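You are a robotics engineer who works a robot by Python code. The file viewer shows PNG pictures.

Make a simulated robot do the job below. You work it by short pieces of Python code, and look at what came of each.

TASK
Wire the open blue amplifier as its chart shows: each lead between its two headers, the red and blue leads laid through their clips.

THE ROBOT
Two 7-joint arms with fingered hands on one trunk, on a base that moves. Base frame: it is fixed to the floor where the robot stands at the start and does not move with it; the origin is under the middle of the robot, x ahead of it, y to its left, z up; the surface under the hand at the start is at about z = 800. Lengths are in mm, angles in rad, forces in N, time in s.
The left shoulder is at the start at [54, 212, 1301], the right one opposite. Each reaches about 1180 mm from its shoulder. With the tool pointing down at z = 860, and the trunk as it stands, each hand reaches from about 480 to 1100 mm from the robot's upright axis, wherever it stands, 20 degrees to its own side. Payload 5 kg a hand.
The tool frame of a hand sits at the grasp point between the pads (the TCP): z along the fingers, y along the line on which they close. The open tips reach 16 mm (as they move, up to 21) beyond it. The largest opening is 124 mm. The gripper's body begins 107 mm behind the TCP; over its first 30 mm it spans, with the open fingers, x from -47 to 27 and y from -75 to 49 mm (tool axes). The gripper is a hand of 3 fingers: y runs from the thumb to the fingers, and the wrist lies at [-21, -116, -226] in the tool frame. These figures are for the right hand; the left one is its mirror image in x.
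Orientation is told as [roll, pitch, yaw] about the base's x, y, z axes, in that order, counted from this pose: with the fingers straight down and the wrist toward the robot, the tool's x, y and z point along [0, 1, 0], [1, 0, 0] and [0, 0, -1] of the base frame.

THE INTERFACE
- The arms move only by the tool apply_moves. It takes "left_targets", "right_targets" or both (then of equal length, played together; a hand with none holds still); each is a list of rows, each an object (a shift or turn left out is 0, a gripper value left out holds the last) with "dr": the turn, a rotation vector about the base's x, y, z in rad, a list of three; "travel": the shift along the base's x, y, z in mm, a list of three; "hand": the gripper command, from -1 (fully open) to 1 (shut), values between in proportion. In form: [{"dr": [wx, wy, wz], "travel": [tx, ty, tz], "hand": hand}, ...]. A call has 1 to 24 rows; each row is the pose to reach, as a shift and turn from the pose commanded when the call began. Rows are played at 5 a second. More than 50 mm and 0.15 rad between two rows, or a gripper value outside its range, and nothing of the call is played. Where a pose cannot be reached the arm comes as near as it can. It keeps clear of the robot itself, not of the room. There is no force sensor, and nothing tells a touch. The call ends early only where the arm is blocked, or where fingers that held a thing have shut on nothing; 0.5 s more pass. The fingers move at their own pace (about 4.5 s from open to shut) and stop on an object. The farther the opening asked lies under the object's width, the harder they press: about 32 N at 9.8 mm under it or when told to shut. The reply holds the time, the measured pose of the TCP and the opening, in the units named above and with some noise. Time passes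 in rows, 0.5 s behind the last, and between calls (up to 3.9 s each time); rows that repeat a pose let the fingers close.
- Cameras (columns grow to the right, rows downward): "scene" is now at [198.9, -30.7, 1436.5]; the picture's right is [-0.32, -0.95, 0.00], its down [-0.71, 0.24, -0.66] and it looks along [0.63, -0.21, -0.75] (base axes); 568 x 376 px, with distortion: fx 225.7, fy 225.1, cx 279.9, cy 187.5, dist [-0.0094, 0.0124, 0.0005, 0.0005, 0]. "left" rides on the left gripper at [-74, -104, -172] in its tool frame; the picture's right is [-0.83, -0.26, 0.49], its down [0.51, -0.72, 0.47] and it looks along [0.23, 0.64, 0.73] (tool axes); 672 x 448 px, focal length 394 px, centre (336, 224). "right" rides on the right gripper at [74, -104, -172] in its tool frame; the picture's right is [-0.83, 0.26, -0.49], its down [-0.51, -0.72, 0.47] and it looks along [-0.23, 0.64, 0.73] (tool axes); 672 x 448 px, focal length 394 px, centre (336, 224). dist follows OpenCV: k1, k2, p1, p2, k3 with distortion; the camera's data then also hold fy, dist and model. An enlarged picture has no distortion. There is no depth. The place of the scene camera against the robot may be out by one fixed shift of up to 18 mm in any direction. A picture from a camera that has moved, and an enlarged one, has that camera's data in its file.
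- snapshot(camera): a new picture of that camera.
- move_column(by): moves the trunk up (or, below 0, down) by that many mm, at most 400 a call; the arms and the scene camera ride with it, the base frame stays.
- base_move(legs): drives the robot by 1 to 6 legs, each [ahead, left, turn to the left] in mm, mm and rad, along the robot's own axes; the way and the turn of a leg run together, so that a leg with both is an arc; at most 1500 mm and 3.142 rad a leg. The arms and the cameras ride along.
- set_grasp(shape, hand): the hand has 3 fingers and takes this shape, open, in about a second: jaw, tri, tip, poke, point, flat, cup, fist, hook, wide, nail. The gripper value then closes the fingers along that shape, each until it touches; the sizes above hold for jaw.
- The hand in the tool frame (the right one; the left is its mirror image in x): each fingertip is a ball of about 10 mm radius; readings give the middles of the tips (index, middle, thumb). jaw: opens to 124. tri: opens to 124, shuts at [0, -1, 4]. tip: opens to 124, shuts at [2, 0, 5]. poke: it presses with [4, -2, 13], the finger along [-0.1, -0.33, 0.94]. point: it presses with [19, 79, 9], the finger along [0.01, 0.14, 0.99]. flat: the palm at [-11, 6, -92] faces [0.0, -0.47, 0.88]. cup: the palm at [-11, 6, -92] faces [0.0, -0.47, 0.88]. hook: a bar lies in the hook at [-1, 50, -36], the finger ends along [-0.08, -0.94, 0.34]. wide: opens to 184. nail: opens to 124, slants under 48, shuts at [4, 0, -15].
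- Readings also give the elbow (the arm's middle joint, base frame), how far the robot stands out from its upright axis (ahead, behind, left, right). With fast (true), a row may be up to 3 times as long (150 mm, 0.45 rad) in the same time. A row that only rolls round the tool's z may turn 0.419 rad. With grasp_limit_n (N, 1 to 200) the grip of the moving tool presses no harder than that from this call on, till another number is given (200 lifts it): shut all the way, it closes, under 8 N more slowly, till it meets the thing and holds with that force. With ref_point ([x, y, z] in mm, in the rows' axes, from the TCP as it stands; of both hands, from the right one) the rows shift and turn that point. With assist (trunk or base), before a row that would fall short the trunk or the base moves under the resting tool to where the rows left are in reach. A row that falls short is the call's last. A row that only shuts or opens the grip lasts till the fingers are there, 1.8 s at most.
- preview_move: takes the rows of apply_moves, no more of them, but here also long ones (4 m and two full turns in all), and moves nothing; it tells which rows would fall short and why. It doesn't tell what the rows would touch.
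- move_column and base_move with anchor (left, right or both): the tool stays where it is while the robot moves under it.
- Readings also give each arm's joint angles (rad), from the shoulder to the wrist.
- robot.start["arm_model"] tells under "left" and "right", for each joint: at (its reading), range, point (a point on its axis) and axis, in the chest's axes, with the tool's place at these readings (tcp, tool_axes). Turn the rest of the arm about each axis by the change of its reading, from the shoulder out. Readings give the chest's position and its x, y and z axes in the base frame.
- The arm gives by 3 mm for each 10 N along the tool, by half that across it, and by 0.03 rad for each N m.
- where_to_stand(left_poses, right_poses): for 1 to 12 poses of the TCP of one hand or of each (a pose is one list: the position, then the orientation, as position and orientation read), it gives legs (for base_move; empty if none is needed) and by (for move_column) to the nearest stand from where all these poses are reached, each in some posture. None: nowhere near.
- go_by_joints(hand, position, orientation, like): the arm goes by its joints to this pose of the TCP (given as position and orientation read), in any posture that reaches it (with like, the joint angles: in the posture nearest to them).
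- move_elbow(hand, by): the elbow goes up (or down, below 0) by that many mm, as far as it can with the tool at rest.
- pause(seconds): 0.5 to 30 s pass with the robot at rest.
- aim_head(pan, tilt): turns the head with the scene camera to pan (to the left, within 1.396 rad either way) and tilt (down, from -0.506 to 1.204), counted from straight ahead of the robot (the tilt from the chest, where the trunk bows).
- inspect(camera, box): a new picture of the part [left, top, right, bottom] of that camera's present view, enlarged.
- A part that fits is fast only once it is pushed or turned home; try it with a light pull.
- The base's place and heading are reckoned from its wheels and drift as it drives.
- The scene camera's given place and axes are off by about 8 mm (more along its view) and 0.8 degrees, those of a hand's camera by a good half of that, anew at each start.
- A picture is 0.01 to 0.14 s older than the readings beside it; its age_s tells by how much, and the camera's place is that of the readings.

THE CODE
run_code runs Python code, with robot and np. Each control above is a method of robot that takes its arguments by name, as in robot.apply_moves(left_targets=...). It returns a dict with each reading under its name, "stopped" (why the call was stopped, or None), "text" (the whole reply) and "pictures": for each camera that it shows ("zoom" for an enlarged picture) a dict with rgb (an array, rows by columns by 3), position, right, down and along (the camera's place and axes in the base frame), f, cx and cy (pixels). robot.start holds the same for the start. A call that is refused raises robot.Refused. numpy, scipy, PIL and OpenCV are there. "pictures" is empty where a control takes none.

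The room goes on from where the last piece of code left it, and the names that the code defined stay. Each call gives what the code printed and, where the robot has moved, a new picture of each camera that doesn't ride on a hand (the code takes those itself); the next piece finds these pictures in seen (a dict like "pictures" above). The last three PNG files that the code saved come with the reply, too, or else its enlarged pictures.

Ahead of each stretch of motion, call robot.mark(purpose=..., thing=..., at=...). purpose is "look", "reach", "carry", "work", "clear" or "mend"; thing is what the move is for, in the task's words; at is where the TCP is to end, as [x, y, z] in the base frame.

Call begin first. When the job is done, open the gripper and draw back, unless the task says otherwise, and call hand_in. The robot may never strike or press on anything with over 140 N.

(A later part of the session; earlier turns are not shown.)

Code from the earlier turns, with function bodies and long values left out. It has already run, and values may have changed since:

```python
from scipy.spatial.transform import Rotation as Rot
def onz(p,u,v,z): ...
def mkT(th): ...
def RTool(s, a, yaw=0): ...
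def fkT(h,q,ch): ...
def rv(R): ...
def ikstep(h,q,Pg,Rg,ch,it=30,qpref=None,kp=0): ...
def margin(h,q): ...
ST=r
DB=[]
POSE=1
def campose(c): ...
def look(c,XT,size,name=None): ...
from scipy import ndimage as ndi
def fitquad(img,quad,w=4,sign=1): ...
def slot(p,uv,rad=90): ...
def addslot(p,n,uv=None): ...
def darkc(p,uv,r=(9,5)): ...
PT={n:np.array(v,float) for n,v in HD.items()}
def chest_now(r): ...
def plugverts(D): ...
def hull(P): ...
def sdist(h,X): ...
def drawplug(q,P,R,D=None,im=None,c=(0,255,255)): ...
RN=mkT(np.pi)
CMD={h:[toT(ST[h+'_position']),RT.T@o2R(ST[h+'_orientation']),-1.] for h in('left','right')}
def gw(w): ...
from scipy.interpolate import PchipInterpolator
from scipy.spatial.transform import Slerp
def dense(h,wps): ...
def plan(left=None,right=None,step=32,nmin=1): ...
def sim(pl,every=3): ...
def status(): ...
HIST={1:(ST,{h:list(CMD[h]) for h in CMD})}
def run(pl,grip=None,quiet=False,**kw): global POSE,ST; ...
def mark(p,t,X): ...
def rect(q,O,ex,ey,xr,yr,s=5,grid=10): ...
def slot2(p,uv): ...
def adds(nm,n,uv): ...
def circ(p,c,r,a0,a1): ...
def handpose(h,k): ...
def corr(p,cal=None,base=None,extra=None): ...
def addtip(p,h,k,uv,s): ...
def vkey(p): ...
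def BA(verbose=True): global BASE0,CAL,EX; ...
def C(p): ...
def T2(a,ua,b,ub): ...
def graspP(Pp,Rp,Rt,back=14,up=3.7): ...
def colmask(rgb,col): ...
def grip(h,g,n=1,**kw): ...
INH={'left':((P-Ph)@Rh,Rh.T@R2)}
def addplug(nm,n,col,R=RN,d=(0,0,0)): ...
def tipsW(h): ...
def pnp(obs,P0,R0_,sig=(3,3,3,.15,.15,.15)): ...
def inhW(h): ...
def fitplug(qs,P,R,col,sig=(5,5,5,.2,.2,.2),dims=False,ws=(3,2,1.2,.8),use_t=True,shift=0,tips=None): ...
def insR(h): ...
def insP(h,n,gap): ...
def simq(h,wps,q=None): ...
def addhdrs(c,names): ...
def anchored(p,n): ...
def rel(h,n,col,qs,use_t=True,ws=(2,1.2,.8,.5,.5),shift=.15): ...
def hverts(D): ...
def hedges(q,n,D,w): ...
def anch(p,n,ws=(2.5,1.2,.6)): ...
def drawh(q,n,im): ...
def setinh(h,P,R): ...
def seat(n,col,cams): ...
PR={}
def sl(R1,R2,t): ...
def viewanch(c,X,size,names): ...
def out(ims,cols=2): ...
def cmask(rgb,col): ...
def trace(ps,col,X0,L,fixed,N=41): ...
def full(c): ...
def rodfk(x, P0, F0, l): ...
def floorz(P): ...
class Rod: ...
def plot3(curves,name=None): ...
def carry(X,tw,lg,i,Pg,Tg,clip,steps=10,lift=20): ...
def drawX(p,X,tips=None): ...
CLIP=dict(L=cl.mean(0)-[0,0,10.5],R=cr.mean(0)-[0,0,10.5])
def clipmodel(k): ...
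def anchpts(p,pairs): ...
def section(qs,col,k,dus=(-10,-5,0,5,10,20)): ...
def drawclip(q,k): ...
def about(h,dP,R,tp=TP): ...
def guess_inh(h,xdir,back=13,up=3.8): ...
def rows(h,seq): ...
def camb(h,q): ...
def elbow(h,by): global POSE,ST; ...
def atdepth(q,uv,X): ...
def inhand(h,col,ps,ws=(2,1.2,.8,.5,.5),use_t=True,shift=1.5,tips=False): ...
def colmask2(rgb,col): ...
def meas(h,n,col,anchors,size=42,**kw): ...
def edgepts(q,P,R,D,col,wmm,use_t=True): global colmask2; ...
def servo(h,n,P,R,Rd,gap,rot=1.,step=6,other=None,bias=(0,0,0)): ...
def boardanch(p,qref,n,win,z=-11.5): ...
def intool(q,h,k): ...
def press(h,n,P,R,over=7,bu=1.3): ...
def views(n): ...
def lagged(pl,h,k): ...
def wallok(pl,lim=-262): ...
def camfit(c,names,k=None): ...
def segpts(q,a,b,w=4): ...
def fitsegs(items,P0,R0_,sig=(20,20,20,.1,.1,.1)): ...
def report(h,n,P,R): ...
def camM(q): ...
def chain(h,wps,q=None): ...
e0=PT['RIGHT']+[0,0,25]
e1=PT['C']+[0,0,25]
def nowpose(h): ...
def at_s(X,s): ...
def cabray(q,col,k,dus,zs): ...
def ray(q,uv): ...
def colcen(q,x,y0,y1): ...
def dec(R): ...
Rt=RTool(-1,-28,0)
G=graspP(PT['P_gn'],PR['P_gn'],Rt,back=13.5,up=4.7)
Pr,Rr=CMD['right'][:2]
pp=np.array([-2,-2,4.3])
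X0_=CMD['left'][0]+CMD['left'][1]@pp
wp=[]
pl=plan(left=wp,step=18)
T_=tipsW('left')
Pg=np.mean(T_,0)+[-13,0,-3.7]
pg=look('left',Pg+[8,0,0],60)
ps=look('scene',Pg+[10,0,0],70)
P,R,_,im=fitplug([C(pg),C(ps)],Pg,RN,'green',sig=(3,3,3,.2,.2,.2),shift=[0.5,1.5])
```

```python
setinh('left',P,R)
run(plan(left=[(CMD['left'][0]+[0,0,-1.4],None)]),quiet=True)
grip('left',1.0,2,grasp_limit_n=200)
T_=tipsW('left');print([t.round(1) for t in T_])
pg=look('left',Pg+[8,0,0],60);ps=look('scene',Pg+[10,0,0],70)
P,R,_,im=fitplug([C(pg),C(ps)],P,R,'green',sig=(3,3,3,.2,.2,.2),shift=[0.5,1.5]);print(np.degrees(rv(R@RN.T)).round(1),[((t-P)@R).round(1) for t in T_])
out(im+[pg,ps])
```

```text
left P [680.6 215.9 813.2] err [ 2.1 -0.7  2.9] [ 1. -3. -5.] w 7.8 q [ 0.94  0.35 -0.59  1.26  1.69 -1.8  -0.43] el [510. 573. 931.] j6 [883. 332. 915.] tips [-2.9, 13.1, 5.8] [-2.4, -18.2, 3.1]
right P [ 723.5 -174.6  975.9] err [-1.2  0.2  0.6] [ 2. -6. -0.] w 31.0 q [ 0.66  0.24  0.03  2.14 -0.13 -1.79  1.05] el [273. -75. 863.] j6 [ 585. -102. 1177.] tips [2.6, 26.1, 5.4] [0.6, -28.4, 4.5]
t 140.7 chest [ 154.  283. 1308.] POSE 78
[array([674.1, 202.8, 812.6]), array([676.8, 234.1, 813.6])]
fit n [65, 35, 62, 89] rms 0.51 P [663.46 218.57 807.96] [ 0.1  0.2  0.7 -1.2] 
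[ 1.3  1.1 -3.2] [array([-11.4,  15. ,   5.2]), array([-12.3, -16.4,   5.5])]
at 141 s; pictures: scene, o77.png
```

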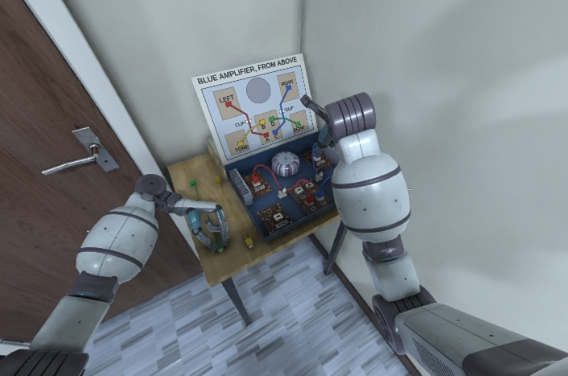

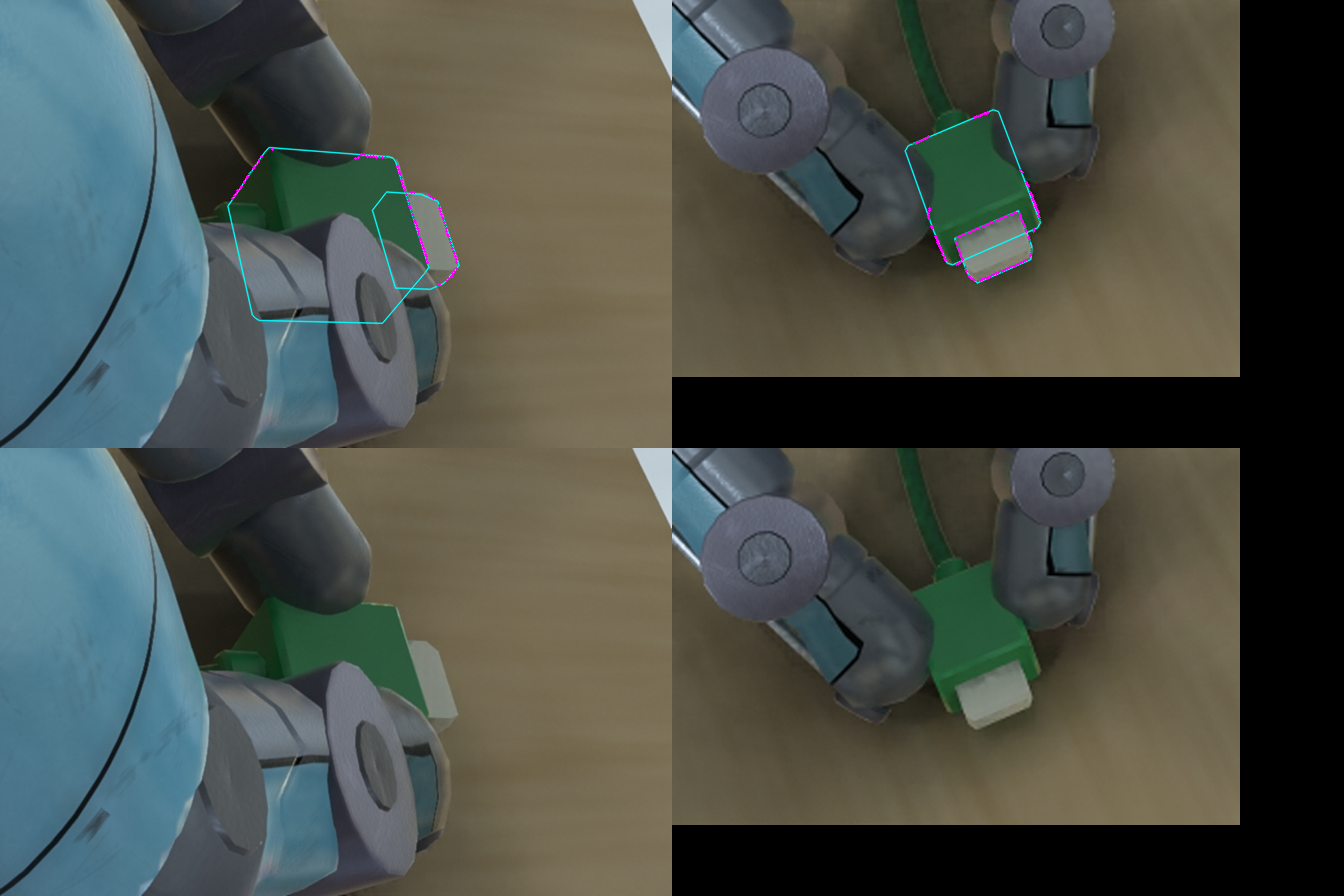

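```python
Pn=CMD['left'][0]+[3,0,0.2];Rw=CMD['left'][1]
mark('mend','green lead',Pn)
run({'left':[(CMD['left'][0]+[0,0,1],Rw)]*4+[(Pn,Rw)]},grip={'left':gw(22)})
T_=tipsW('left');print([t.round(1) for t in T_])
pg=look('left',Pg+[8,0,0],60);ps=look('scene',Pg+[10,0,0],70)
P,R,_,im=fitplug([C(pg),C(ps)],P*[1,1,0]+[0,0,807.15],RN,'green',sig=(3,3,.01,.001,.001,.2),shift=[0.5,1.5]);print(np.degrees(rv(R@RN.T)).round(1),[((t-P)@R).round(1) for t in T_])
out(im+[pg,ps])
```

```text
left P [680.5 216.2 810.6] err [-1.  -0.4  0.1] [ 3. -1. -4.] w 27.3 q [ 0.94  0.34 -0.59  1.26  1.69 -1.8  -0.43] el [511. 568. 929.] j6 [883. 332. 914.] tips [-2.3, 17.4, 2.8] [-3.9, -19.4, 2.7]
right P [ 723.9 -174.4  975.8] err [-0.8  0.3  0.5] [ 2. -6. -0.] w 31.0 q [ 0.66  0.24  0.03  2.14 -0.13 -1.79  1.05] el [273. -75. 863.] j6 [ 585. -102. 1177.] tips [2.6, 26.1, 5.4] [0.6, -28.4, 4.5]
t 142.2 chest [ 154.  283. 1308.] POSE 79
[array([677.3, 198.8, 811.1]), array([676.7, 235.6, 812.6])]
fit n [77, 36, 72, 89] rms 0.57 P [663.15 217.53 807.15] [ 0.3 -0.4  0.8 -0.5] 
[ 0.  -0.  -3.5] [array([-15.3,  17.8,   3.9]), array([-12.4, -18.9,   5.4])]
at 142 s; pictures: scene, o78.png
```

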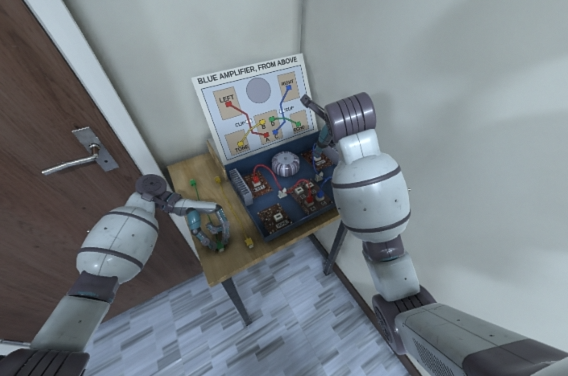

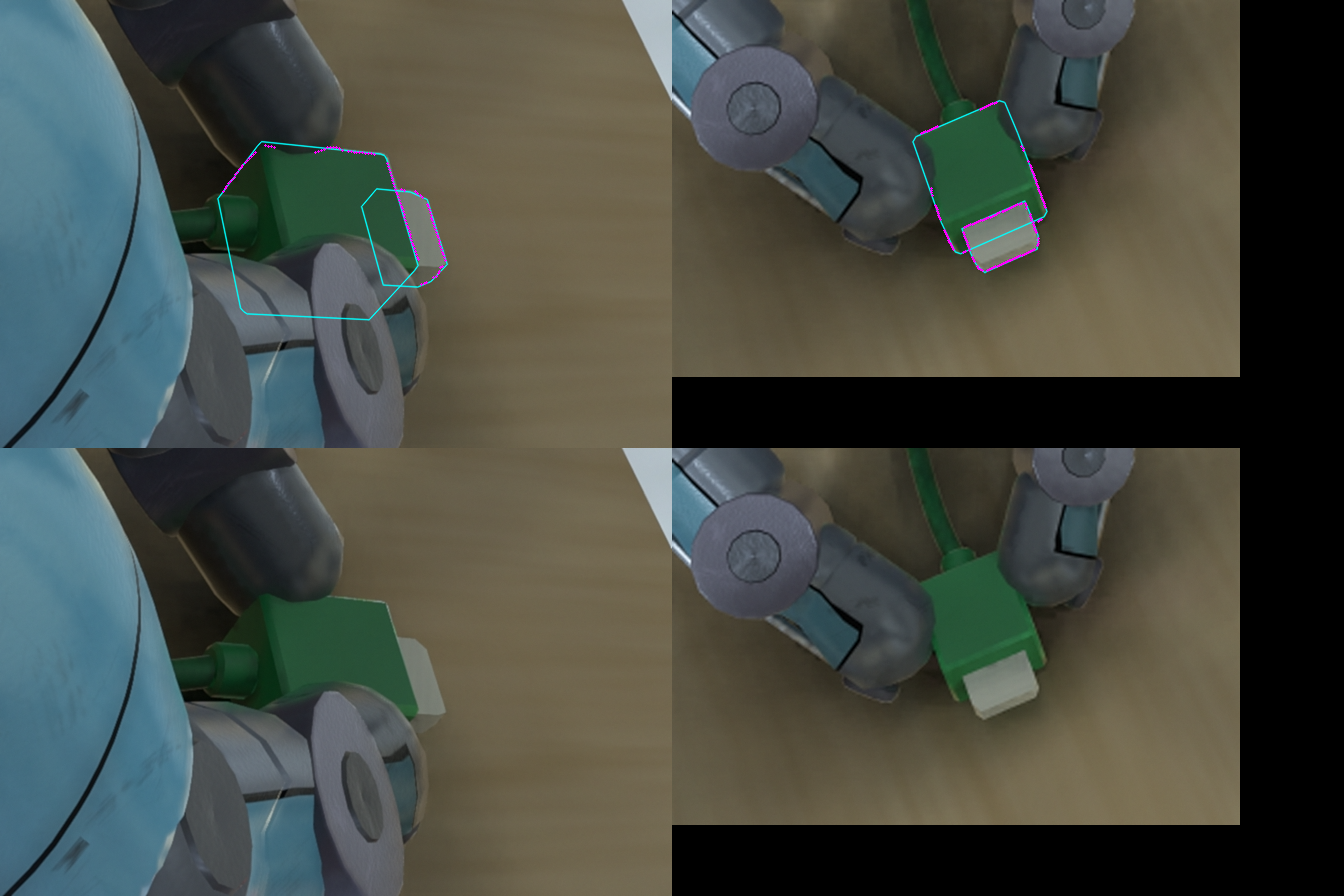

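```python
Pn=CMD['left'][0]+[1,0,0.5]
run({'left':[(Pn,Rw)]*3},grip={'left':(1.0,1)})
T_=tipsW('left');print([t.round(1) for t in T_])
pg=look('left',Pg+[8,0,0],60);ps=look('scene',Pg+[10,0,0],70)
P,R,_,im=fitplug([C(pg),C(ps)],P,R,'green',sig=(3,3,3,.2,.2,.2),shift=[0.5,1.5]);print(np.degrees(rv(R@RN.T)).round(1),[((t-P)@R).round(1) for t in T_])
out(im+[pg,ps])
```

```text
left P [682.4 216.4 812.8] err [-0.  -0.1  1.8] [ 3. -2. -5.] w 18.9 q [ 0.94  0.34 -0.59  1.25  1.69 -1.8  -0.44] el [510. 570. 932.] j6 [884. 331. 914.] tips [-3.4, 14.6, 4.0] [-2.7, -16.2, 2.7]
right P [ 723.9 -174.7  975.8] err [-0.9  0.1  0.5] [ 2. -6. -0.] w 31.0 q [ 0.66  0.24  0.03  2.14 -0.13 -1.79  1.05] el [273. -75. 863.] j6 [ 585. -102. 1177.] tips [2.6, 26.1, 5.4] [0.6, -28.4, 4.5]
t 143.4 chest [ 154.  283. 1308.] POSE 80
[array([677.1, 201.7, 812.7]), array([678.8, 232.5, 812.9])]
fit n [70, 36, 69, 89] rms 0.53 P [663.16 216.91 806.92] [-0.1  0.1  0.6 -0.3] 
[-1.  -0.5 -5. ] [array([-15.3,  14. ,   5.4]), array([-14.2, -16.8,   6.2])]
at 143 s; pictures: scene, o79.png
```

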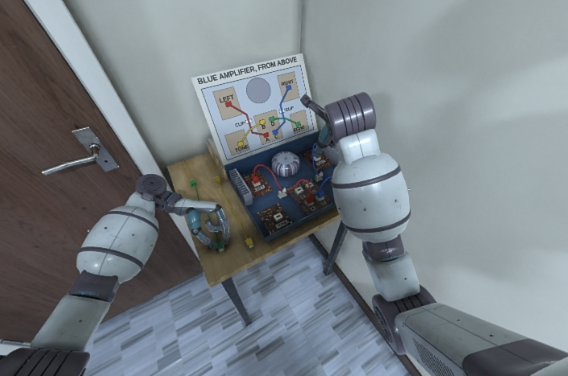

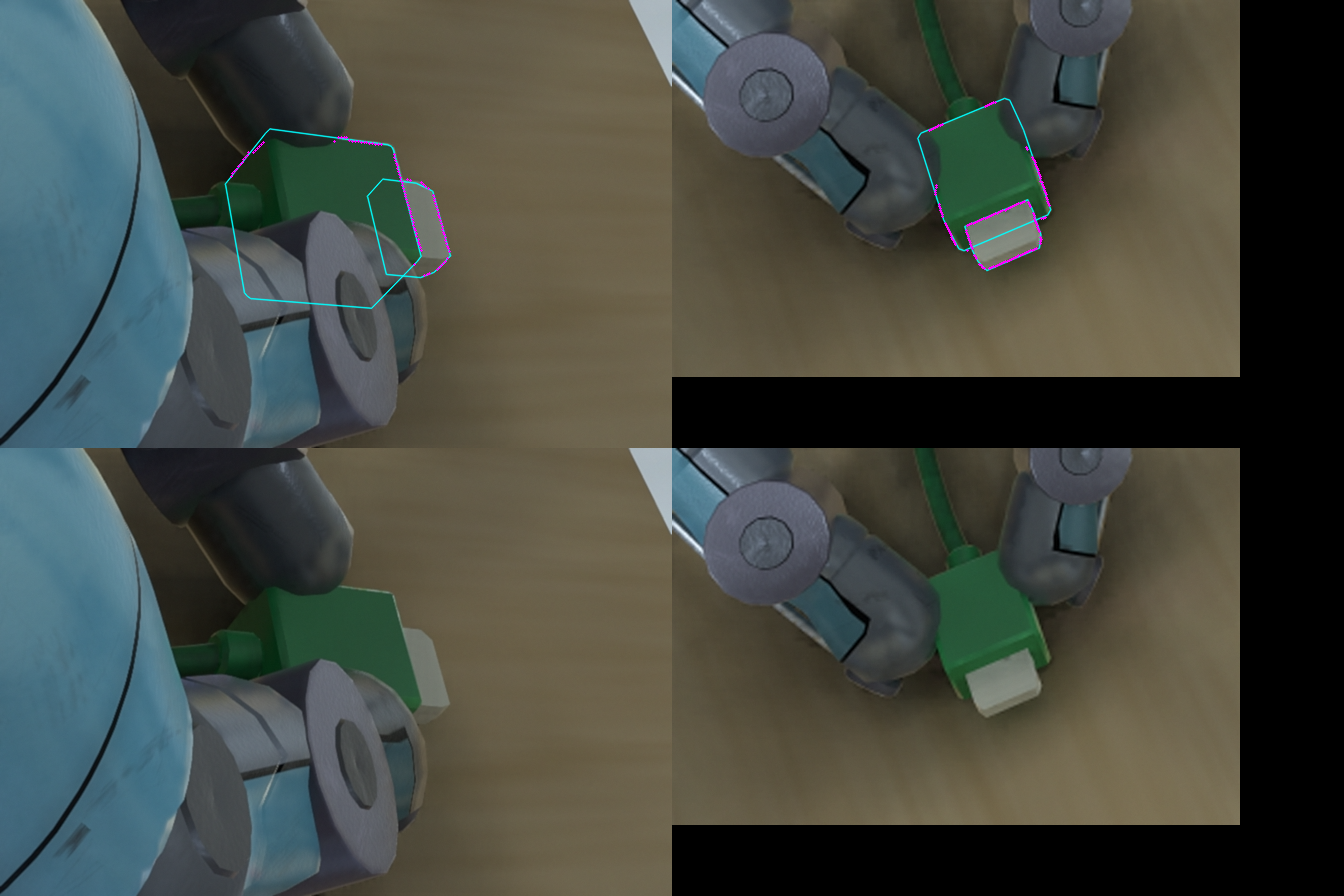

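```python
setinh('left',P,R)
mark('carry','green lead',(450,216,850))
run(plan(left=[(CMD['left'][0]+[-4,0,8],None),(CMD['left'][0]+[-20,0,14],None)],step=8))
T_=tipsW('left');Pp,Rp=inhW('left')
pg=look('left',Pp+[8,0,0],50);ps=look('scene',Pp+[10,0,0],70)
im=inhand('left','green',[pg,ps]);print(dec(insR('left')))
out(im+[pg,ps])
```

```text
left P [661.9 216.1 824.9] err [-0.6 -0.4 -0.1] [ 2. -3. -3.] w 19.0 q [ 0.9   0.36 -0.58  1.35  1.7  -1.79 -0.38] el [497. 584. 923.] j6 [865. 331. 927.] tips [-2.8, 16.4, 4.2] [-0.8, -17.1, 2.7]
right P [ 724.2 -174.6  975.7] err [-0.6  0.2  0.4] [ 2. -6. -0.] w 31.0 q [ 0.66  0.24  0.03  2.14 -0.13 -1.79  1.05] el [273. -75. 863.] j6 [ 586. -102. 1177.] tips [2.6, 26.1, 5.4] [0.6, -28.4, 4.5]
t 144.7 chest [ 154.  283. 1308.] POSE 81
fit n [73, 25, 72, 89] rms 0.6 P [643.3  217.36 819.54] [-0.  -0.  -0.2  0.2] 
left inh [-5.36 -1.13 18.89] axis [-0.507 -0.065  0.859] wide [-0.044  0.998  0.049] [array([-15.1,  16.7,   5.1]), array([-15.2, -16.9,   4.5])]
(-1, 31, 0, -4)
at 145 s; pictures: scene, o80.png
```

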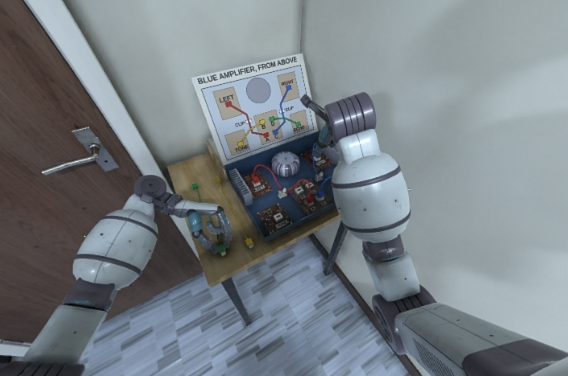

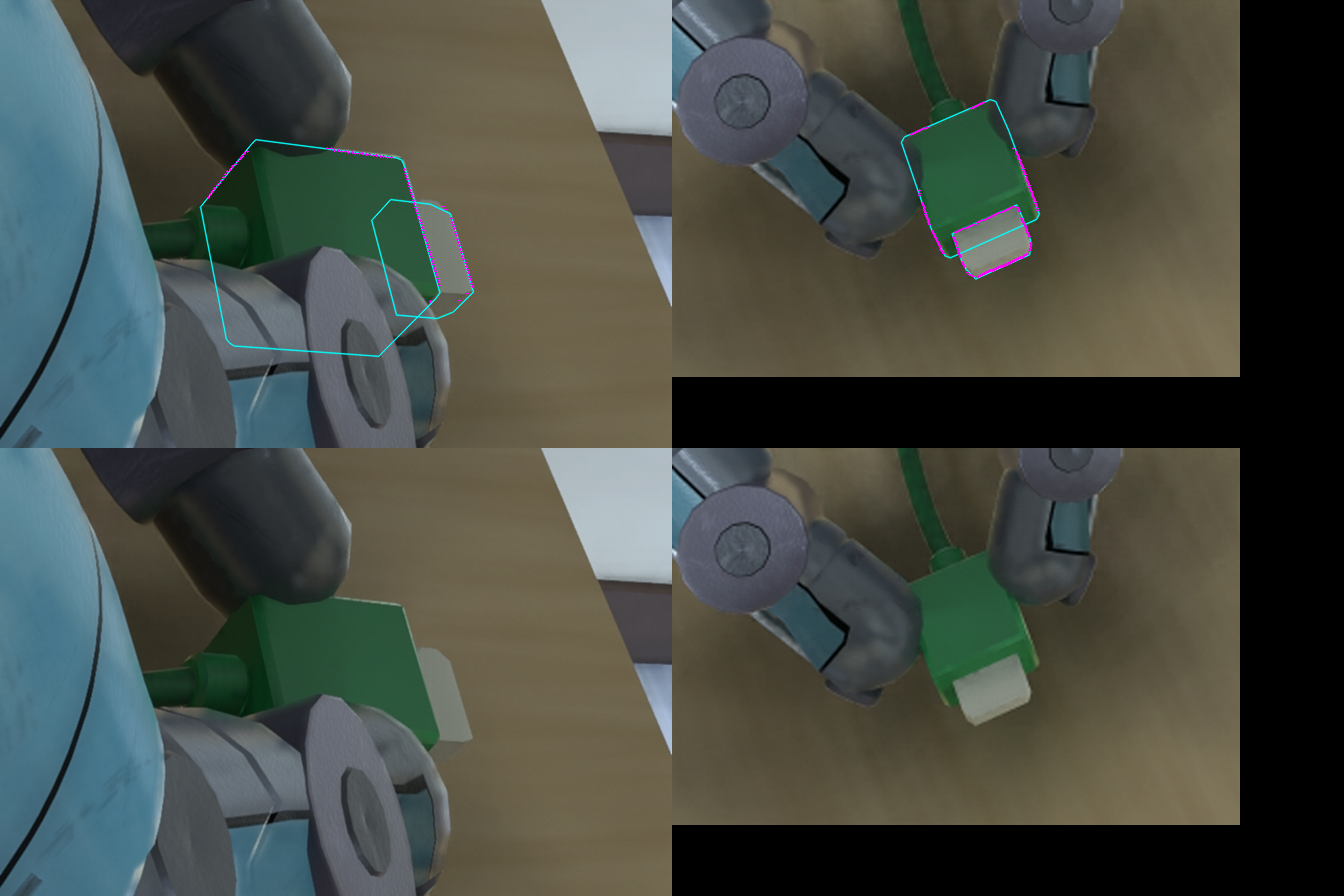

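```python
for h in('left','right'):
    l=None
    for k,(s,c) in HIST.items():
        if c[h][2]==1.0 and s[h+'_width']>3:
            a,b=np.array(s[h+'_fingertips'][0]),np.array(s[h+'_fingertips'][2]);t=(a.tolist(),b.tolist())
            if t!=l:print(h,k,s[h+'_width'],round(np.linalg.norm(a-b),1),t);l=t
print(ST['text'][-900:])
zs=[z for z in DB if z['cam']=='left' and z['pose'] in(6,45,46) and z['f']>1200];print([(z['pose'],round(z['f'])) for z in zs]);out(zs[:4])
```

```text
left 5 9.2 30.3 ([-4.3, 6.6, 3.8], [1.2, -23.2, 3.7])
left 6 8.0 30.3 ([-4.1, 7.0, 4.9], [-0.8, -23.0, 2.6])
left 11 7.9 30.5 ([-4.1, 7.0, 4.9], [-0.3, -23.2, 2.8])
left 13 7.9 30.3 ([-4.1, 7.0, 4.9], [0.7, -22.8, 2.8])
left 16 7.6 29.7 ([-4.1, 7.0, 4.9], [0.4, -22.3, 2.9])
left 17 7.6 30.9 ([-4.1, 7.0, 4.9], [-0.7, -23.6, 2.3])
left 45 10.8 31.3 ([-3.0, 14.0, 4.8], [-1.8, -17.2, 3.3])
left 46 12.1 32.2 ([-2.6, 14.3, 5.1], [-2.3, -17.8, 2.7])
left 59 11.0 32.8 ([-6.0, 14.7, 5.2], [-2.3, -17.8, 2.7])
left 60 12.0 32.5 ([-4.2, 14.6, 5.1], [-2.3, -17.8, 2.7])
left 62 10.6 32.1 ([-4.2, 14.6, 5.1], [-1.2, -17.2, 2.4])
left 63 10.0 31.8 ([-4.2, 14.6, 5.1], [-3.5, -17.2, 4.5])
left 75 9.8 33.6 ([-2.9, 13.7, 4.7], [-1.2, -19.8, 3.8])
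left 76 9.7 32.0 ([-2.5, 13.7, 6.0], [-1.6, -18.3, 4.6])
left 78 7.8 31.4 ([-2.9, 13.1, 5.8], [-2.4, -18.2, 3.1])
left 80 18.9 30.8 ([-3.4, 14.6, 4.0], [-2.7, -16.2, 2.7])
left 81 19.0 33.6 ([-2.8, 16.4, 4.2], [-0.8, -17.1, 2.7])
right 9 10.7 31.8 ([2.8, 13.9, 4.7], [-0.8, -17.7, 3.1])
right 10 11.1 31.8 ([3.8, 13.6, 6.1], [0.6, -17.8, 2.6])
right 11 11.9 33.5 ([3.2, 15.0, 6.2], [1.9, -18.3, 3.3])
right 13 11.8 32.7 ([3.2, 15.0, 6.2], [0.8, -17.5, 3.1])
right 20 11.5 32.4 ([2.6, 14.5, 5.4], [1.7, -17.8, 3.0])
right 21 12.7 32.9 ([2.6, 14.5, 5.4], [1.0, -18.3, 3.9])
right 23 12.4 31.0 ([2.6, 14.5, 5.4], [1.9, -16.4, 3.2])
right 25 10.5 31.8 ([2.6, 14.5, 5.4], [-0.1, -17.0, 2.4])
right 27 11.3 31.3 ([2.6, 14.5, 5.4], [0.6, -16.7, 3.2])
right 50 14.2 31.6 ([3.6, 14.9, 5.0], [-2.6, -16.0, 2.5])
right 51 14.9 32.5 ([3.6, 14.9, 5.0], [0.6, -17.3, 2.1])
right 52 15.6 33.3 ([3.6, 14.9, 5.0], [2.6, -18.3, 2.8])
right 53 15.7 31.7 ([3.6, 14.9, 5.0], [-0.1, -16.5, 3.2])
right 55 14.5 31.6 ([3.6, 14.9, 5.0], [1.1, -16.4, 1.5])
right 56 13.8 30.6 ([3.6, 14.9, 5.0], [0.8, -15.6, 3.9])
tation: [-1.009, 0.002, -1.911]
left_width: 19.0
left_shape: tip
left_fingertips: [[-2.8, 16.4, 4.2], [12.4, -1.2, -71.5], [-0.8, -17.1, 2.7]]
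left_joint angles: [0.902, 0.361, -0.576, 1.346, 1.698, -1.789, -0.38]
left_elbow: [662.7, 387.0, 923.2]
right_position: [625.7, -404.2, 975.7]
right_orientation: [0.39, 0.0, -1.559]
right_width: 31.0
right_shape: tip
right_fingertips: [[2.6, 26.1, 5.4], [-13.2, -5.3, -56.7], [0.6, -28.4, 4.5]]
right_joint angles: [0.665, 0.236, 0.03, 2.142, -0.129, -1.791, 1.049]
right_elbow: [233.0, -161.5, 863.3]
left joints allow a turn about the tool's z of: [1.047, -3.491]
trunk travel left (down, up): [-489.0, 74.0]
robot x, y, heading: [205.2, 238.4, -0.544]
stands out: [783.0, 260.0, 455.0, 409.0]
chest position: [239.3, 216.4, 1308.0]
chest axes: [[0.7965, -0.485, -0.3612], [0.5201, 0.8541, 0.0], [0.3085, -0.1878, 0.9325]]
head pan, tilt: [-0.323, 0.848]
[(6, 1605), (45, 2136), (45, 1327)]
at 145 s; pictures: o81.png
```

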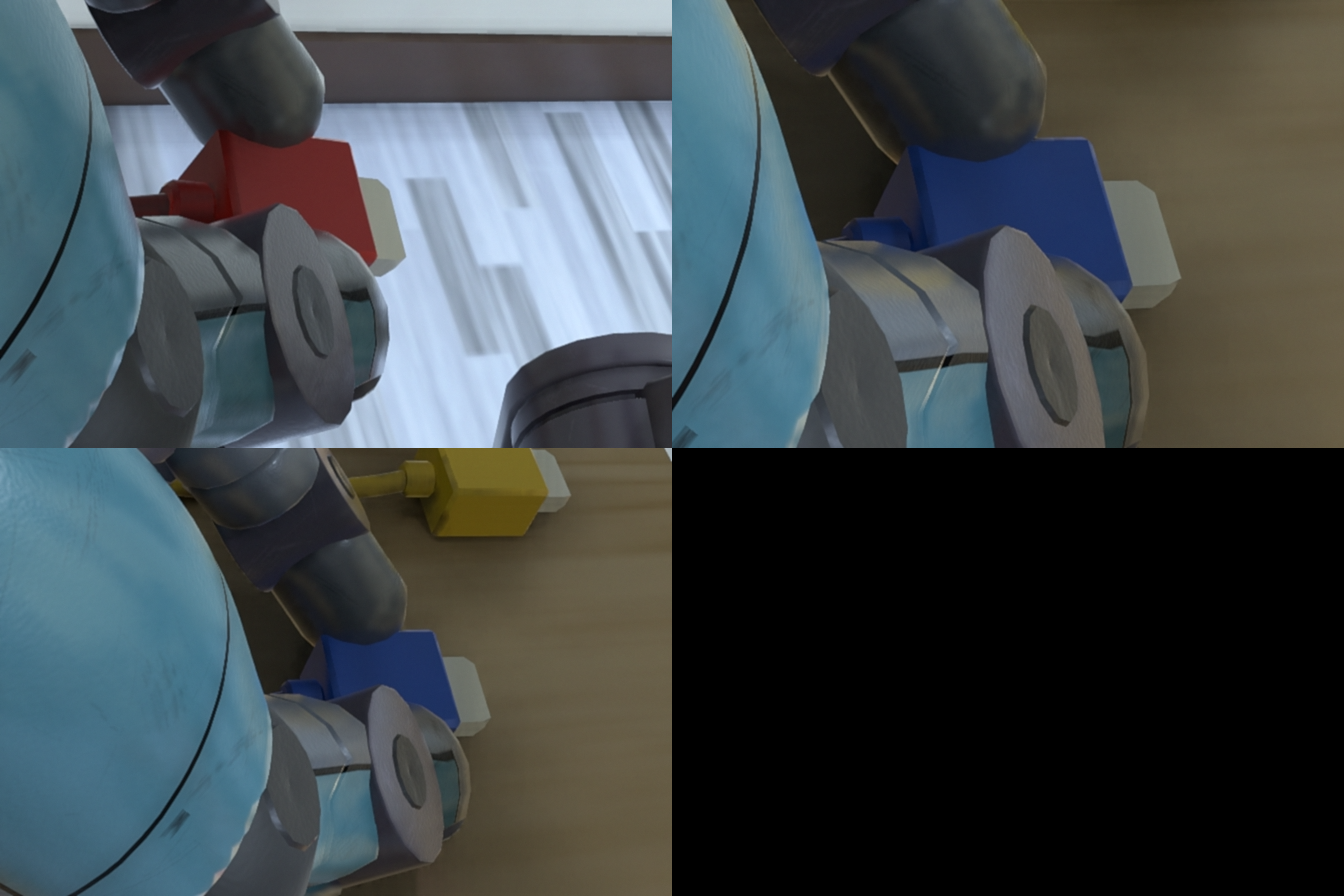

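```python
for h in('left','right'):
    l=None
    for k,(s,c) in HIST.items():
        t=np.array(s[h+'_fingertips'][1])
        if l is None or np.linalg.norm(t-l)>3:print(h,k,s[h+'_width'],t);l=t
Ph,Rh=handpose('left',POSE)
out([look('scene',Ph+Rh@[0,0,-45],150),look('scene',np.array([950,210,807]),120),full('left')])
```

```text
left 1 119.0 [ 13.   -4.9 -57. ]
left 5 9.2 [ 12.8  -3.9 -67.2]
left 6 8.0 [ 12.8  -2.8 -71.8]
left 18 39.7 [ 12.7  -4.  -57.2]
left 45 10.8 [ 11.4  -3.9 -66.1]
left 46 12.1 [ 12.3  -1.5 -70.6]
left 64 19.4 [ 12.9  -4.9 -56.6]
left 75 9.8 [ 13.3  -4.8 -64.9]
left 76 9.7 [ 13.2  -2.7 -70.7]
left 79 27.3 [ 12.1  -4.  -59.3]
left 80 18.9 [ 12.5  -3.8 -71.2]
right 1 119.0 [-13.   -4.1 -56.7]
right 9 10.7 [-13.8  -3.7 -65.9]
right 10 11.1 [-12.9  -2.  -72.5]
right 29 27.6 [-12.5  -3.9 -59.6]
right 34 0.0 [-12.5  -2.8 -71. ]
right 38 3.8 [-11.6  -4.3 -62. ]
right 39 12.6 [-12.   -3.3 -56.7]
right 50 14.2 [-13.2  -2.9 -67. ]
right 51 14.9 [-12.   -3.6 -70.8]
right 57 21.7 [-13.5  -3.7 -66.2]
right 58 21.4 [-12.5  -4.  -57.2]
right 69 0.1 [-12.3  -3.1 -70.8]
right 72 14.3 [-13.2  -5.3 -56.7]
at 145 s; pictures: o82.png
```

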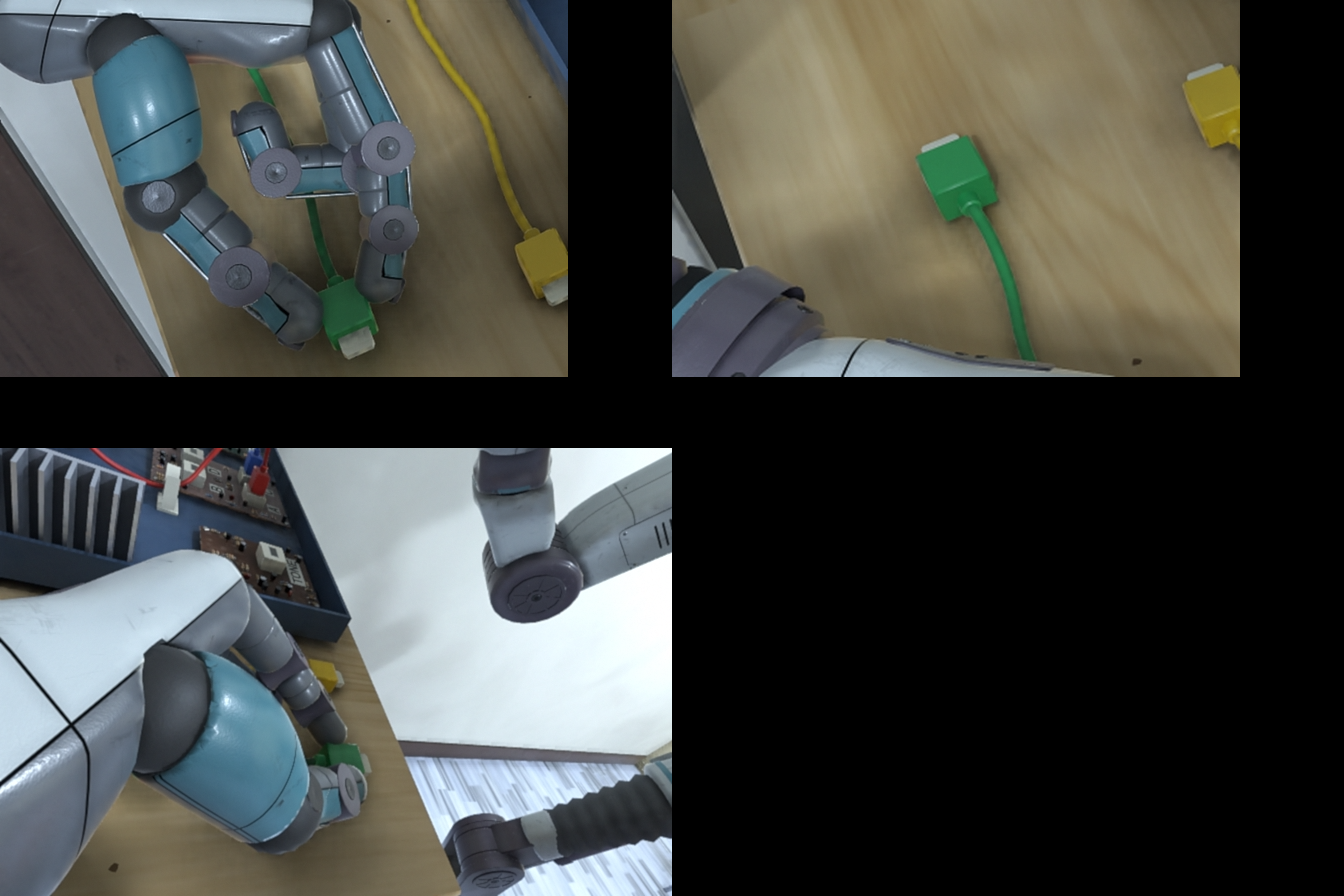

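```python
HM=[[(3,17,4,10),(5,32,-14,11),(8,44,-42,12),(8,33,-92,16)],[(-14,33,-92,16),(-20,30,-42,12),(-16,-2,-44,11),(-13,-3,-70,10)],[(0,-17,4,11),(0,-28,-14,13),(0,-48,-50,15),(-3,-45,-85,22),(-5,-45,-120,26)],[(-5,15,-105,24),(-5,-15,-125,30),(-15,-55,-155,36),(-21,-83,-181,40),(-21,-116,-226,62)],[(-10,-65,-160,12),(50,-100,-190,14),(74,-108,-182,33)]]
def spheres(h,P,R,pts=None):
    S=[]
    for c in HM:
        c=np.array(c,float)
        if h=='left':c[:,0]*=-1
        for a,b in zip(c,c[1:]):
            for t in np.linspace(0,1,5):s=a+(b-a)*t;S.append(np.r_[P+R@s[:3],s[3]])
    if pts is not None:
        for t,r in((.15,48),(.3,62),(.45,72),(.6,72),(.75,60),(.9,40)):S.append(np.r_[pts[5]+(pts[4]-pts[5])*t,r])
        for t in(0,.33,.66,1):S.append(np.r_[pts[4]+(pts[3]-pts[4])*t,50])
    return np.array(S)
BOX=[((614,-338,790),(911,100,832)),((760,62,800),(895,100,872)),((760,-338,800),(895,-300,872)),((905,-338,800),(915,100,896)),((581,-345,760),(1120,280,800)),((0,-500,0),(1300,-345,2000)),((802,-169,800),(902,-69,866)),((1020,296,0),(1200,1200,2000)),((970,405,995),(1000,545,1025))]
def envd(S,skip=()):
    D=[(np.linalg.norm(np.maximum(0,np.maximum(np.array(a)-S[:,:3],S[:,:3]-np.array(b))),axis=1)-S[:,3]).min() if k not in skip else 999 for k,(a,b) in enumerate(BOX)]
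    n=np.array([-205,0,103.]);n/=np.linalg.norm(n);dch=np.hypot(np.maximum(0,(S[:,:3]-[940,0,887])@n),np.maximum(0,S[:,1]-100))-S[:,3];D.append(dch[S[:,2]-S[:,3]<1100].min())
    return round(min(D)),int(np.argmin(D))
def sd(A,B):
    D=np.linalg.norm(A[:,None,:3]-B[None,:,:3],axis=2)-A[:,None,3]-B[None,:,3];return round(D.min())
def jsim(h,Pg,Rg,q0,q1,other,n=10):
    ch=chest_now(ST)
    for t in np.linspace(0,1,n+1):
        q=np.array(q0)+(q1-np.array(q0))*t;P,R,pts,_=fkT(h,q,ch);S=spheres(h,P,R,pts);print(round(t,1),P.round(),dec(R),'el',pts[3].round(),'j6',pts[5].round(),'env',envd(S),'other',sd(S,other))
Lw=(np.array([470,310,850.]),RTool(-1,-20,0))
plL=plan(left=[((560,217,832),RTool(-1,-52,0)),((490,235,842),RTool(-1,-38,0)),Lw],step=24);sim(plL)
ch=chest_now(ST);q=ST['left_joint angles']
for P,R in plL['left']:q,e,ptsL=ikstep('left',q,P,R,ch)
SL=spheres('left',*Lw,ptsL)
Rg=RTool(1,48,-17)
for z in(812,870):
    q1,e,pts=ikstep('right',HIST[50][0]['right_joint angles'],np.array([720,227,z]),Rg,ch);S=spheres('right',np.array([720,227,z]),Rg,pts);print(q1.round(2),e,pts[3].round(),envd(S[45:]),sd(S,SL))
jsim('right',None,None,ST['right_joint angles'],q1,SL)
```

```text
left 12
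  2 ok [605. 217. 828.] [ 0.79  0.41 -0.57  1.57  1.67 -1.72 -0.32] el [460. 613. 907.] j6 [801. 332. 941.] cam [702. 321. 988.]
  5 ok [524. 222. 836.] [ 0.66  0.49 -0.57  1.88  1.56 -1.62 -0.25] el [408. 659. 896.] j6 [701. 337. 978.] cam [ 596.  326. 1009.]
  8 ok [478. 256. 846.] [ 0.54  0.62 -0.55  2.17  1.38 -1.52 -0.27] el [367. 721. 910.] j6 [ 612.  372. 1028.] cam [ 503.  360. 1031.]
  11 ok [470. 310. 850.] [ 0.42  0.75 -0.47  2.32  1.3  -1.44 -0.35] el [333. 785. 944.] j6 [ 567.  426. 1055.] cam [ 459.  414. 1037.]
every row is in reach
left fingertips at the last pose, as now bent (base frame): [[537.0, 123.0, 847.0], [581.0, 127.0, 914.0], [549.0, 154.0, 848.0]]
[ 0.44  0.24 -0.61  2.08  0.25 -0.97 -1.07] 4.681120761569668e-05 [168. -32. 834.] (49, 4) 49
[ 0.49  0.23 -0.6   2.16  0.26 -1.11 -1.03] 9.278612440560439e-05 [195. -35. 838.] (107, 4) 50
0.0 [ 724. -175.  976.] (-1, 22, 20, 0) el [271. -73. 867.] j6 [ 586. -102. 1177.] env (106, 5) other 299
0.1 [ 733. -136.  962.] (-1, 16, 35, -4) el [264. -70. 863.] j6 [ 590.  -76. 1163.] env (99, 6) other 280
0.2 [739. -97. 947.] (-1, 9, 50, -7) el [257. -66. 860.] j6 [ 592.  -50. 1149.] env (82, 6) other 261
0.3 [743. -59. 933.] (-1, 2, 66, -10) el [250. -62. 857.] j6 [ 593.  -23. 1135.] env (68, 6) other 241
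0.4 [745. -20. 919.] (-1, -6, 81, -11) el [243. -58. 854.] j6 [ 591.    4. 1120.] env (69, 0) other 206
0.5 [745.  18. 906.] (1, 13, -84, 11) el [236. -54. 851.] j6 [ 588.   31. 1106.] env (42, 1) other 165
0.6 [744.  57. 895.] (1, 21, -69, 10) el [228. -50. 848.] j6 [ 582.   57. 1091.] env (11, 1) other 129
0.7 [742.  98. 886.] (1, 28, -55, 8) el [220. -46. 845.] j6 [ 574.   84. 1077.] env (5, 1) other 101
0.8 [737. 139. 878.] (1, 35, -41, 6) el [212. -42. 843.] j6 [ 565.  110. 1063.] env (30, 1) other 79
0.9 [730. 183. 873.] (1, 41, -29, 3) el [204. -39. 840.] j6 [ 553.  136. 1050.] env (58, 4) other 63
1.0 [720. 227. 870.] (1, 48, -17, 0) el [195. -35. 838.] j6 [ 539.  161. 1037.] env (55, 4) other 50
at 145 s; pictures: scene
```

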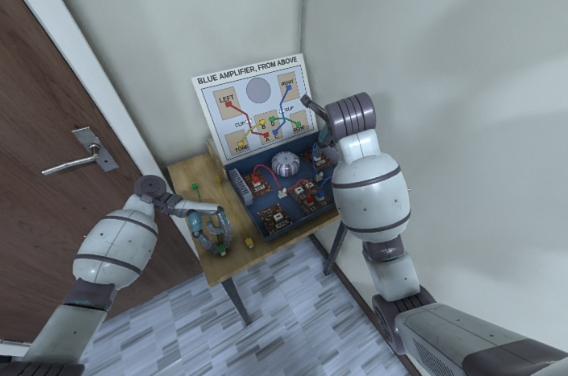

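```python
def duo(WL,WR,step=30):
    # both hands through paired waypoints (first pair = start)
    d=[max(max(np.linalg.norm(np.array(a[0])-b[0]),300*np.linalg.norm(rv(b[1]@a[1].T))) for a,b in((WL[i],WL[i+1]),(WR[i],WR[i+1]))) for i in range(len(WL)-1)]
    s=np.r_[0,np.cumsum(d)];n=int(np.ceil(s[-1]/step));s/=s[-1]
    while True:
        vel=np.array([min(1,(i+1)/2.5,(n-i)/2.5) for i in range(n)]);ss=np.clip(np.cumsum(vel)/vel.sum(),0,1);o={};ok=True
        for h,W in(('left',WL),('right',WR)):
            o[h]=list(zip(PchipInterpolator(s,np.array([w[0] for w in W],float))(ss),Slerp(s,Rot.from_matrix(np.array([w[1] for w in W])))(ss).as_matrix()))
            seq=[W[0]]+o[h];ok&=all(np.linalg.norm(np.array(a[0])-b[0])<48 and np.linalg.norm(rv(b[1]@a[1].T))<.145 for a,b in zip(seq,seq[1:]))
        if ok:return o
        n+=1
def cablen(a,ta,b,tb,r=18):
    k=r*1.6;pts=np.array([a,a+ta*k,a+ta*k*1.0+(b-a)*.15,b+tb*k+(a-b)*.15,b+tb*k,b])
    for _ in range(3):pts=np.vstack([pts[:1]]+[[.75*u+.25*v,.25*u+.75*v] for u,v in zip(pts,pts[1:])]+[pts[-1:]])
    return np.linalg.norm(np.diff(pts,axis=0),axis=1).sum()
def check(pl,q0=None,inh=None,every=2):
    ch=chest_now(ST);q={h:(q0 or{}).get(h,ST[h+'_joint angles']) for h in CMD};inh=inh or INH;n=len(next(iter(pl.values())))
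    for i in range(n):
        S={};E={};o='';okk=True
        for h in('left','right'):
            P,R=pl[h][i] if h in pl else CMD[h][:2];q[h],e,pts=ikstep(h,q[h],P,R,ch);S[h]=spheres(h,P,R,pts);ax=R@inh[h][1][:,0];E[h]=(P+R@inh[h][0]-25*ax,-ax);okk&=e<1e-3
            o+=' %s%s m%.2f el%s env%s'%(h[0],P.round().astype(int),margin(h,q[h]),pts[3].round().astype(int),envd(S[h]))
        if i%every==0 or i==n-1 or not okk:print(i,'' if okk else 'FAIL',o,'gap',sd(S['left'],S['right']),'cable',round(cablen(*E['left'],*E['right'])))
    return q
Lw=(np.array([475,305,835.]),RTool(-1,-30,0))
WR=[((720,227,812),Rg),((710,226,862),Rg),((700,120,965),RTool(1,21,-69)),((690,-40,990),RTool(-1,2,66)),((665,-190,965),RTool(-1,25,22)),((648,-255,885),RTool(-1,42,0))]
WL=[Lw,((490,322,872),RTool(-1,-25,0)),((570,280,950),RTool(-1,-5,0)),((660,160,985),RTool(-1,8,0)),((730,5,985),RTool(-1,15,0)),((740,-85,950),RTool(-1,15,0))]
qL=ikstep('left',q,*Lw,ch)[0];qR=ikstep('right',q1,np.array(WR[0][0]),Rg,ch)[0]
Rf=RTool(1,48,0);inhR=(Rf.T@np.array([13.5,0,-3.7])+[0,0,4],Rf.T)
check(duo(WL,WR),{'left':qL,'right':qR},{'left':INH['left'],'right':inhR});
```

```text
0   l[479 310 845] m0.30 el[346 772 938] env(85, 4) r[717 227 826] m0.41 el[173 -37 836] env(11, 4) gap 46 cable 245
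2   l[495 322 879] m0.24 el[359 784 952] env(109, 4) r[709 225 871] m0.32 el[184 -23 834] env(56, 4) gap 43 cable 228
4   l[511 318 900] m0.21 el[375 780 956] env(115, 4) r[706 214 901] m0.28 el[197  23 829] env(86, 4) gap 34 cable 214
6   l[526 311 917] m0.19 el[391 773 958] env(119, 4) r[704 194 925] m0.25 el[215  60 829] env(103, 1) gap 26 cable 207
8   l[541 301 931] m0.17 el[407 763 958] env(125, 4) r[703 168 944] m0.24 el[238  88 834] env(101, 1) gap 22 cable 205
10   l[558 289 942] m0.17 el[423 750 957] env(131, 4) r[701 140 958] m0.25 el[262 109 842] env(95, 1) gap 26 cable 207
12   l[576 276 953] m0.17 el[440 735 957] env(139, 4) r[699 112 968] m0.22 el[282 125 849] env(93, 1) gap 30 cable 209
14   l[596 254 964] m0.20 el[463 712 956] env(149, 4) r[697  78 976] m0.19 el[292 136 854] env(100, 1) gap 36 cable 211
16   l[618 226 975] m0.23 el[488 682 956] env(160, 4) r[695  39 983] m0.17 el[305 142 860] env(109, 1) gap 43 cable 214
18   l[640 193 982] m0.28 el[510 649 958] env(154, 0) r[693  -1 988] m0.14 el[322 144 868] env(129, 1) gap 52 cable 218
20   l[660 160 985] m0.33 el[527 619 959] env(145, 0) r[690 -40 990] m0.12 el[339 145 876] env(143, 0) gap 63 cable 224
22   l[679 126 985] m0.40 el[541 588 962] env(127, 1) r[686 -77 988] m0.13 el[338 151 877] env(141, 0) gap 71 cable 229
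24   l[699  90 985] m0.47 el[554 555 967] env(114, 1) r[ 680 -114  984] m0.11 el[338 157 878] env(136, 0) gap 78 cable 234
26   l[716  52 985] m0.50 el[565 522 973] env(106, 1) r[ 673 -150  977] m0.09 el[340 165 880] env(129, 0) gap 85 cable 240
28   l[728  14 985] m0.52 el[573 490 980] env(107, 1) r[ 667 -183  967] m0.06 el[343 173 884] env(96, 5) gap 87 cable 244
30   l[735 -24 980] m0.55 el[577 458 985] env(116, 1) r[ 660 -213  949] m0.02 el[331 192 883] env(70, 5) gap 87 cable 247
32   l[739 -62 962] m0.50 el[574 429 987] env(102, 6) r[ 653 -240  911] m0.00 el[297 207 872] env(48, 5) gap 86 cable 249
34   l[740 -85 950] m0.46 el[572 411 987] env(90, 6) r[ 648 -255  885] m0.00 el[274 212 865] env(34, 5) gap 86 cable 250
at 145 s; pictures: none, as the robot has not moved
```

```python
plL=plan(left=[((560,217,830),RTool(-1,-53,0)),((490,235,833),RTool(-1,-42,0)),Lw],step=22)
mark('carry','green lead',Lw[0]);run(plL)
out([look('scene',np.array([720,225,807]),160),full('left')])
```

```text
left P [475.6 304.6 836.4] err [ 0.6 -0.4  1.4] [-5.  2. -2.] w 18.5 q [ 0.46  0.71 -0.48  2.19  1.44 -1.49 -0.35] el [342. 765. 930.] j6 [ 608.  420. 1021.] tips [-2.8, 16.4, 4.2] [-3.3, -16.8, 2.9]
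right P [ 724.  -174.7  975.4] err [-0.7  0.1  0.1] [ 2. -6. -0.] w 31.0 q [ 0.66  0.24  0.03  2.14 -0.13 -1.79  1.05] el [273. -75. 863.] j6 [ 586. -102. 1177.] tips [2.6, 26.1, 5.4] [0.6, -28.4, 4.5]
t 147.6 chest [ 154.  283. 1308.] POSE 82
at 148 s; pictures: scene, o83.png
```

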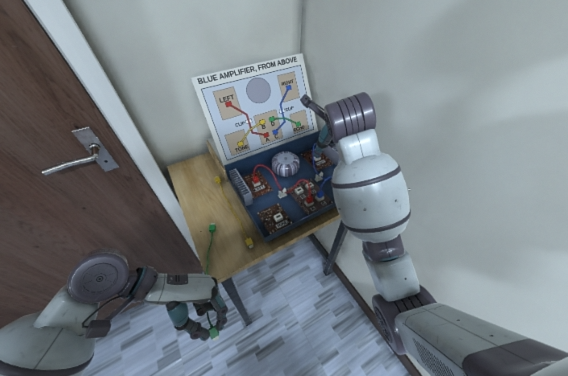

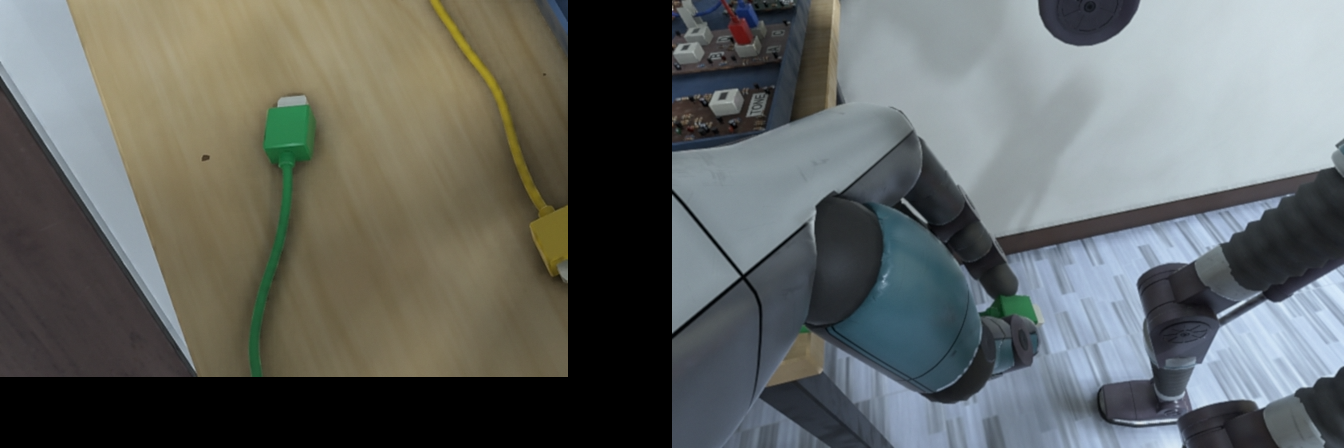

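```python
ps=look('scene',np.array([755,218,807]),70)
X=onz(C(ps),(284,188),807) if False else None
m=colmask(ps['rgb'],'green');d=ndi.distance_transform_edt(m);iy,ix=np.unravel_index(d.argmax(),d.shape);q=C(ps);r_=ray(q,(ix,iy));Xc=q['position']+r_*(807-q['position'][2])/r_[2];print(Xc)
Rf=mkT(np.radians(-25));P,R,_,im=fitplug([q],Xc+10*Rf[:,0]+[0,0,.1],Rf,'green',sig=(5,5,.01,.001,.001,.3));print(np.degrees(rv(R)))
PT['P_gf']=P;PR['P_gf']=R
pf=full('right');pf['cam']='right';pf['pose']=POSE
pS=look('scene',np.array([720,-190,860]),200);pL=look('left',np.array([700,-190,860]),300)
Xi=np.array([e0,[826,-252,890],[812,-225,910],[785,-200,885],[762,-195,840],CLIP['R']+[0,-6,-2],[717,-208,830],[690,-215,845],[668,-200,875],[658,-165,890],[660,-141,872],e1])
Xbl,ims=trace([pf,pS,pL],'blue',Xi,392,{0:e0,-1:e1,21:CLIP['R']+[-1,-6,-2]});print(Xbl[::2].round().tolist())
out(im+ims)
```

```text
[743.872 217.168 807.   ]
fit n [162, 39] rms 0.52 P [753.55 212.38 807.1 ] [-0. -0.] 
[  0.013   0.021 -24.612]
len 387.91458573842465
[[829.0, -254.0, 856.0], [826.0, -236.0, 864.0], [819.0, -222.0, 876.0], [813.0, -215.0, 892.0], [806.0, -209.0, 908.0], [792.0, -197.0, 909.0], [780.0, -191.0, 896.0], [774.0, -189.0, 877.0], [770.0, -191.0, 858.0], [763.0, -194.0, 840.0], [748.0, -200.0, 831.0], [729.0, -202.0, 830.0], [711.0, -201.0, 837.0], [698.0, -200.0, 852.0], [688.0, -198.0, 868.0], [676.0, -193.0, 883.0], [668.0, -180.0, 896.0], [665.0, -163.0, 901.0], [663.0, -146.0, 893.0], [662.0, -138.0, 875.0], [660.0, -139.0, 856.0]]
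at 148 s; pictures: o84.png
```

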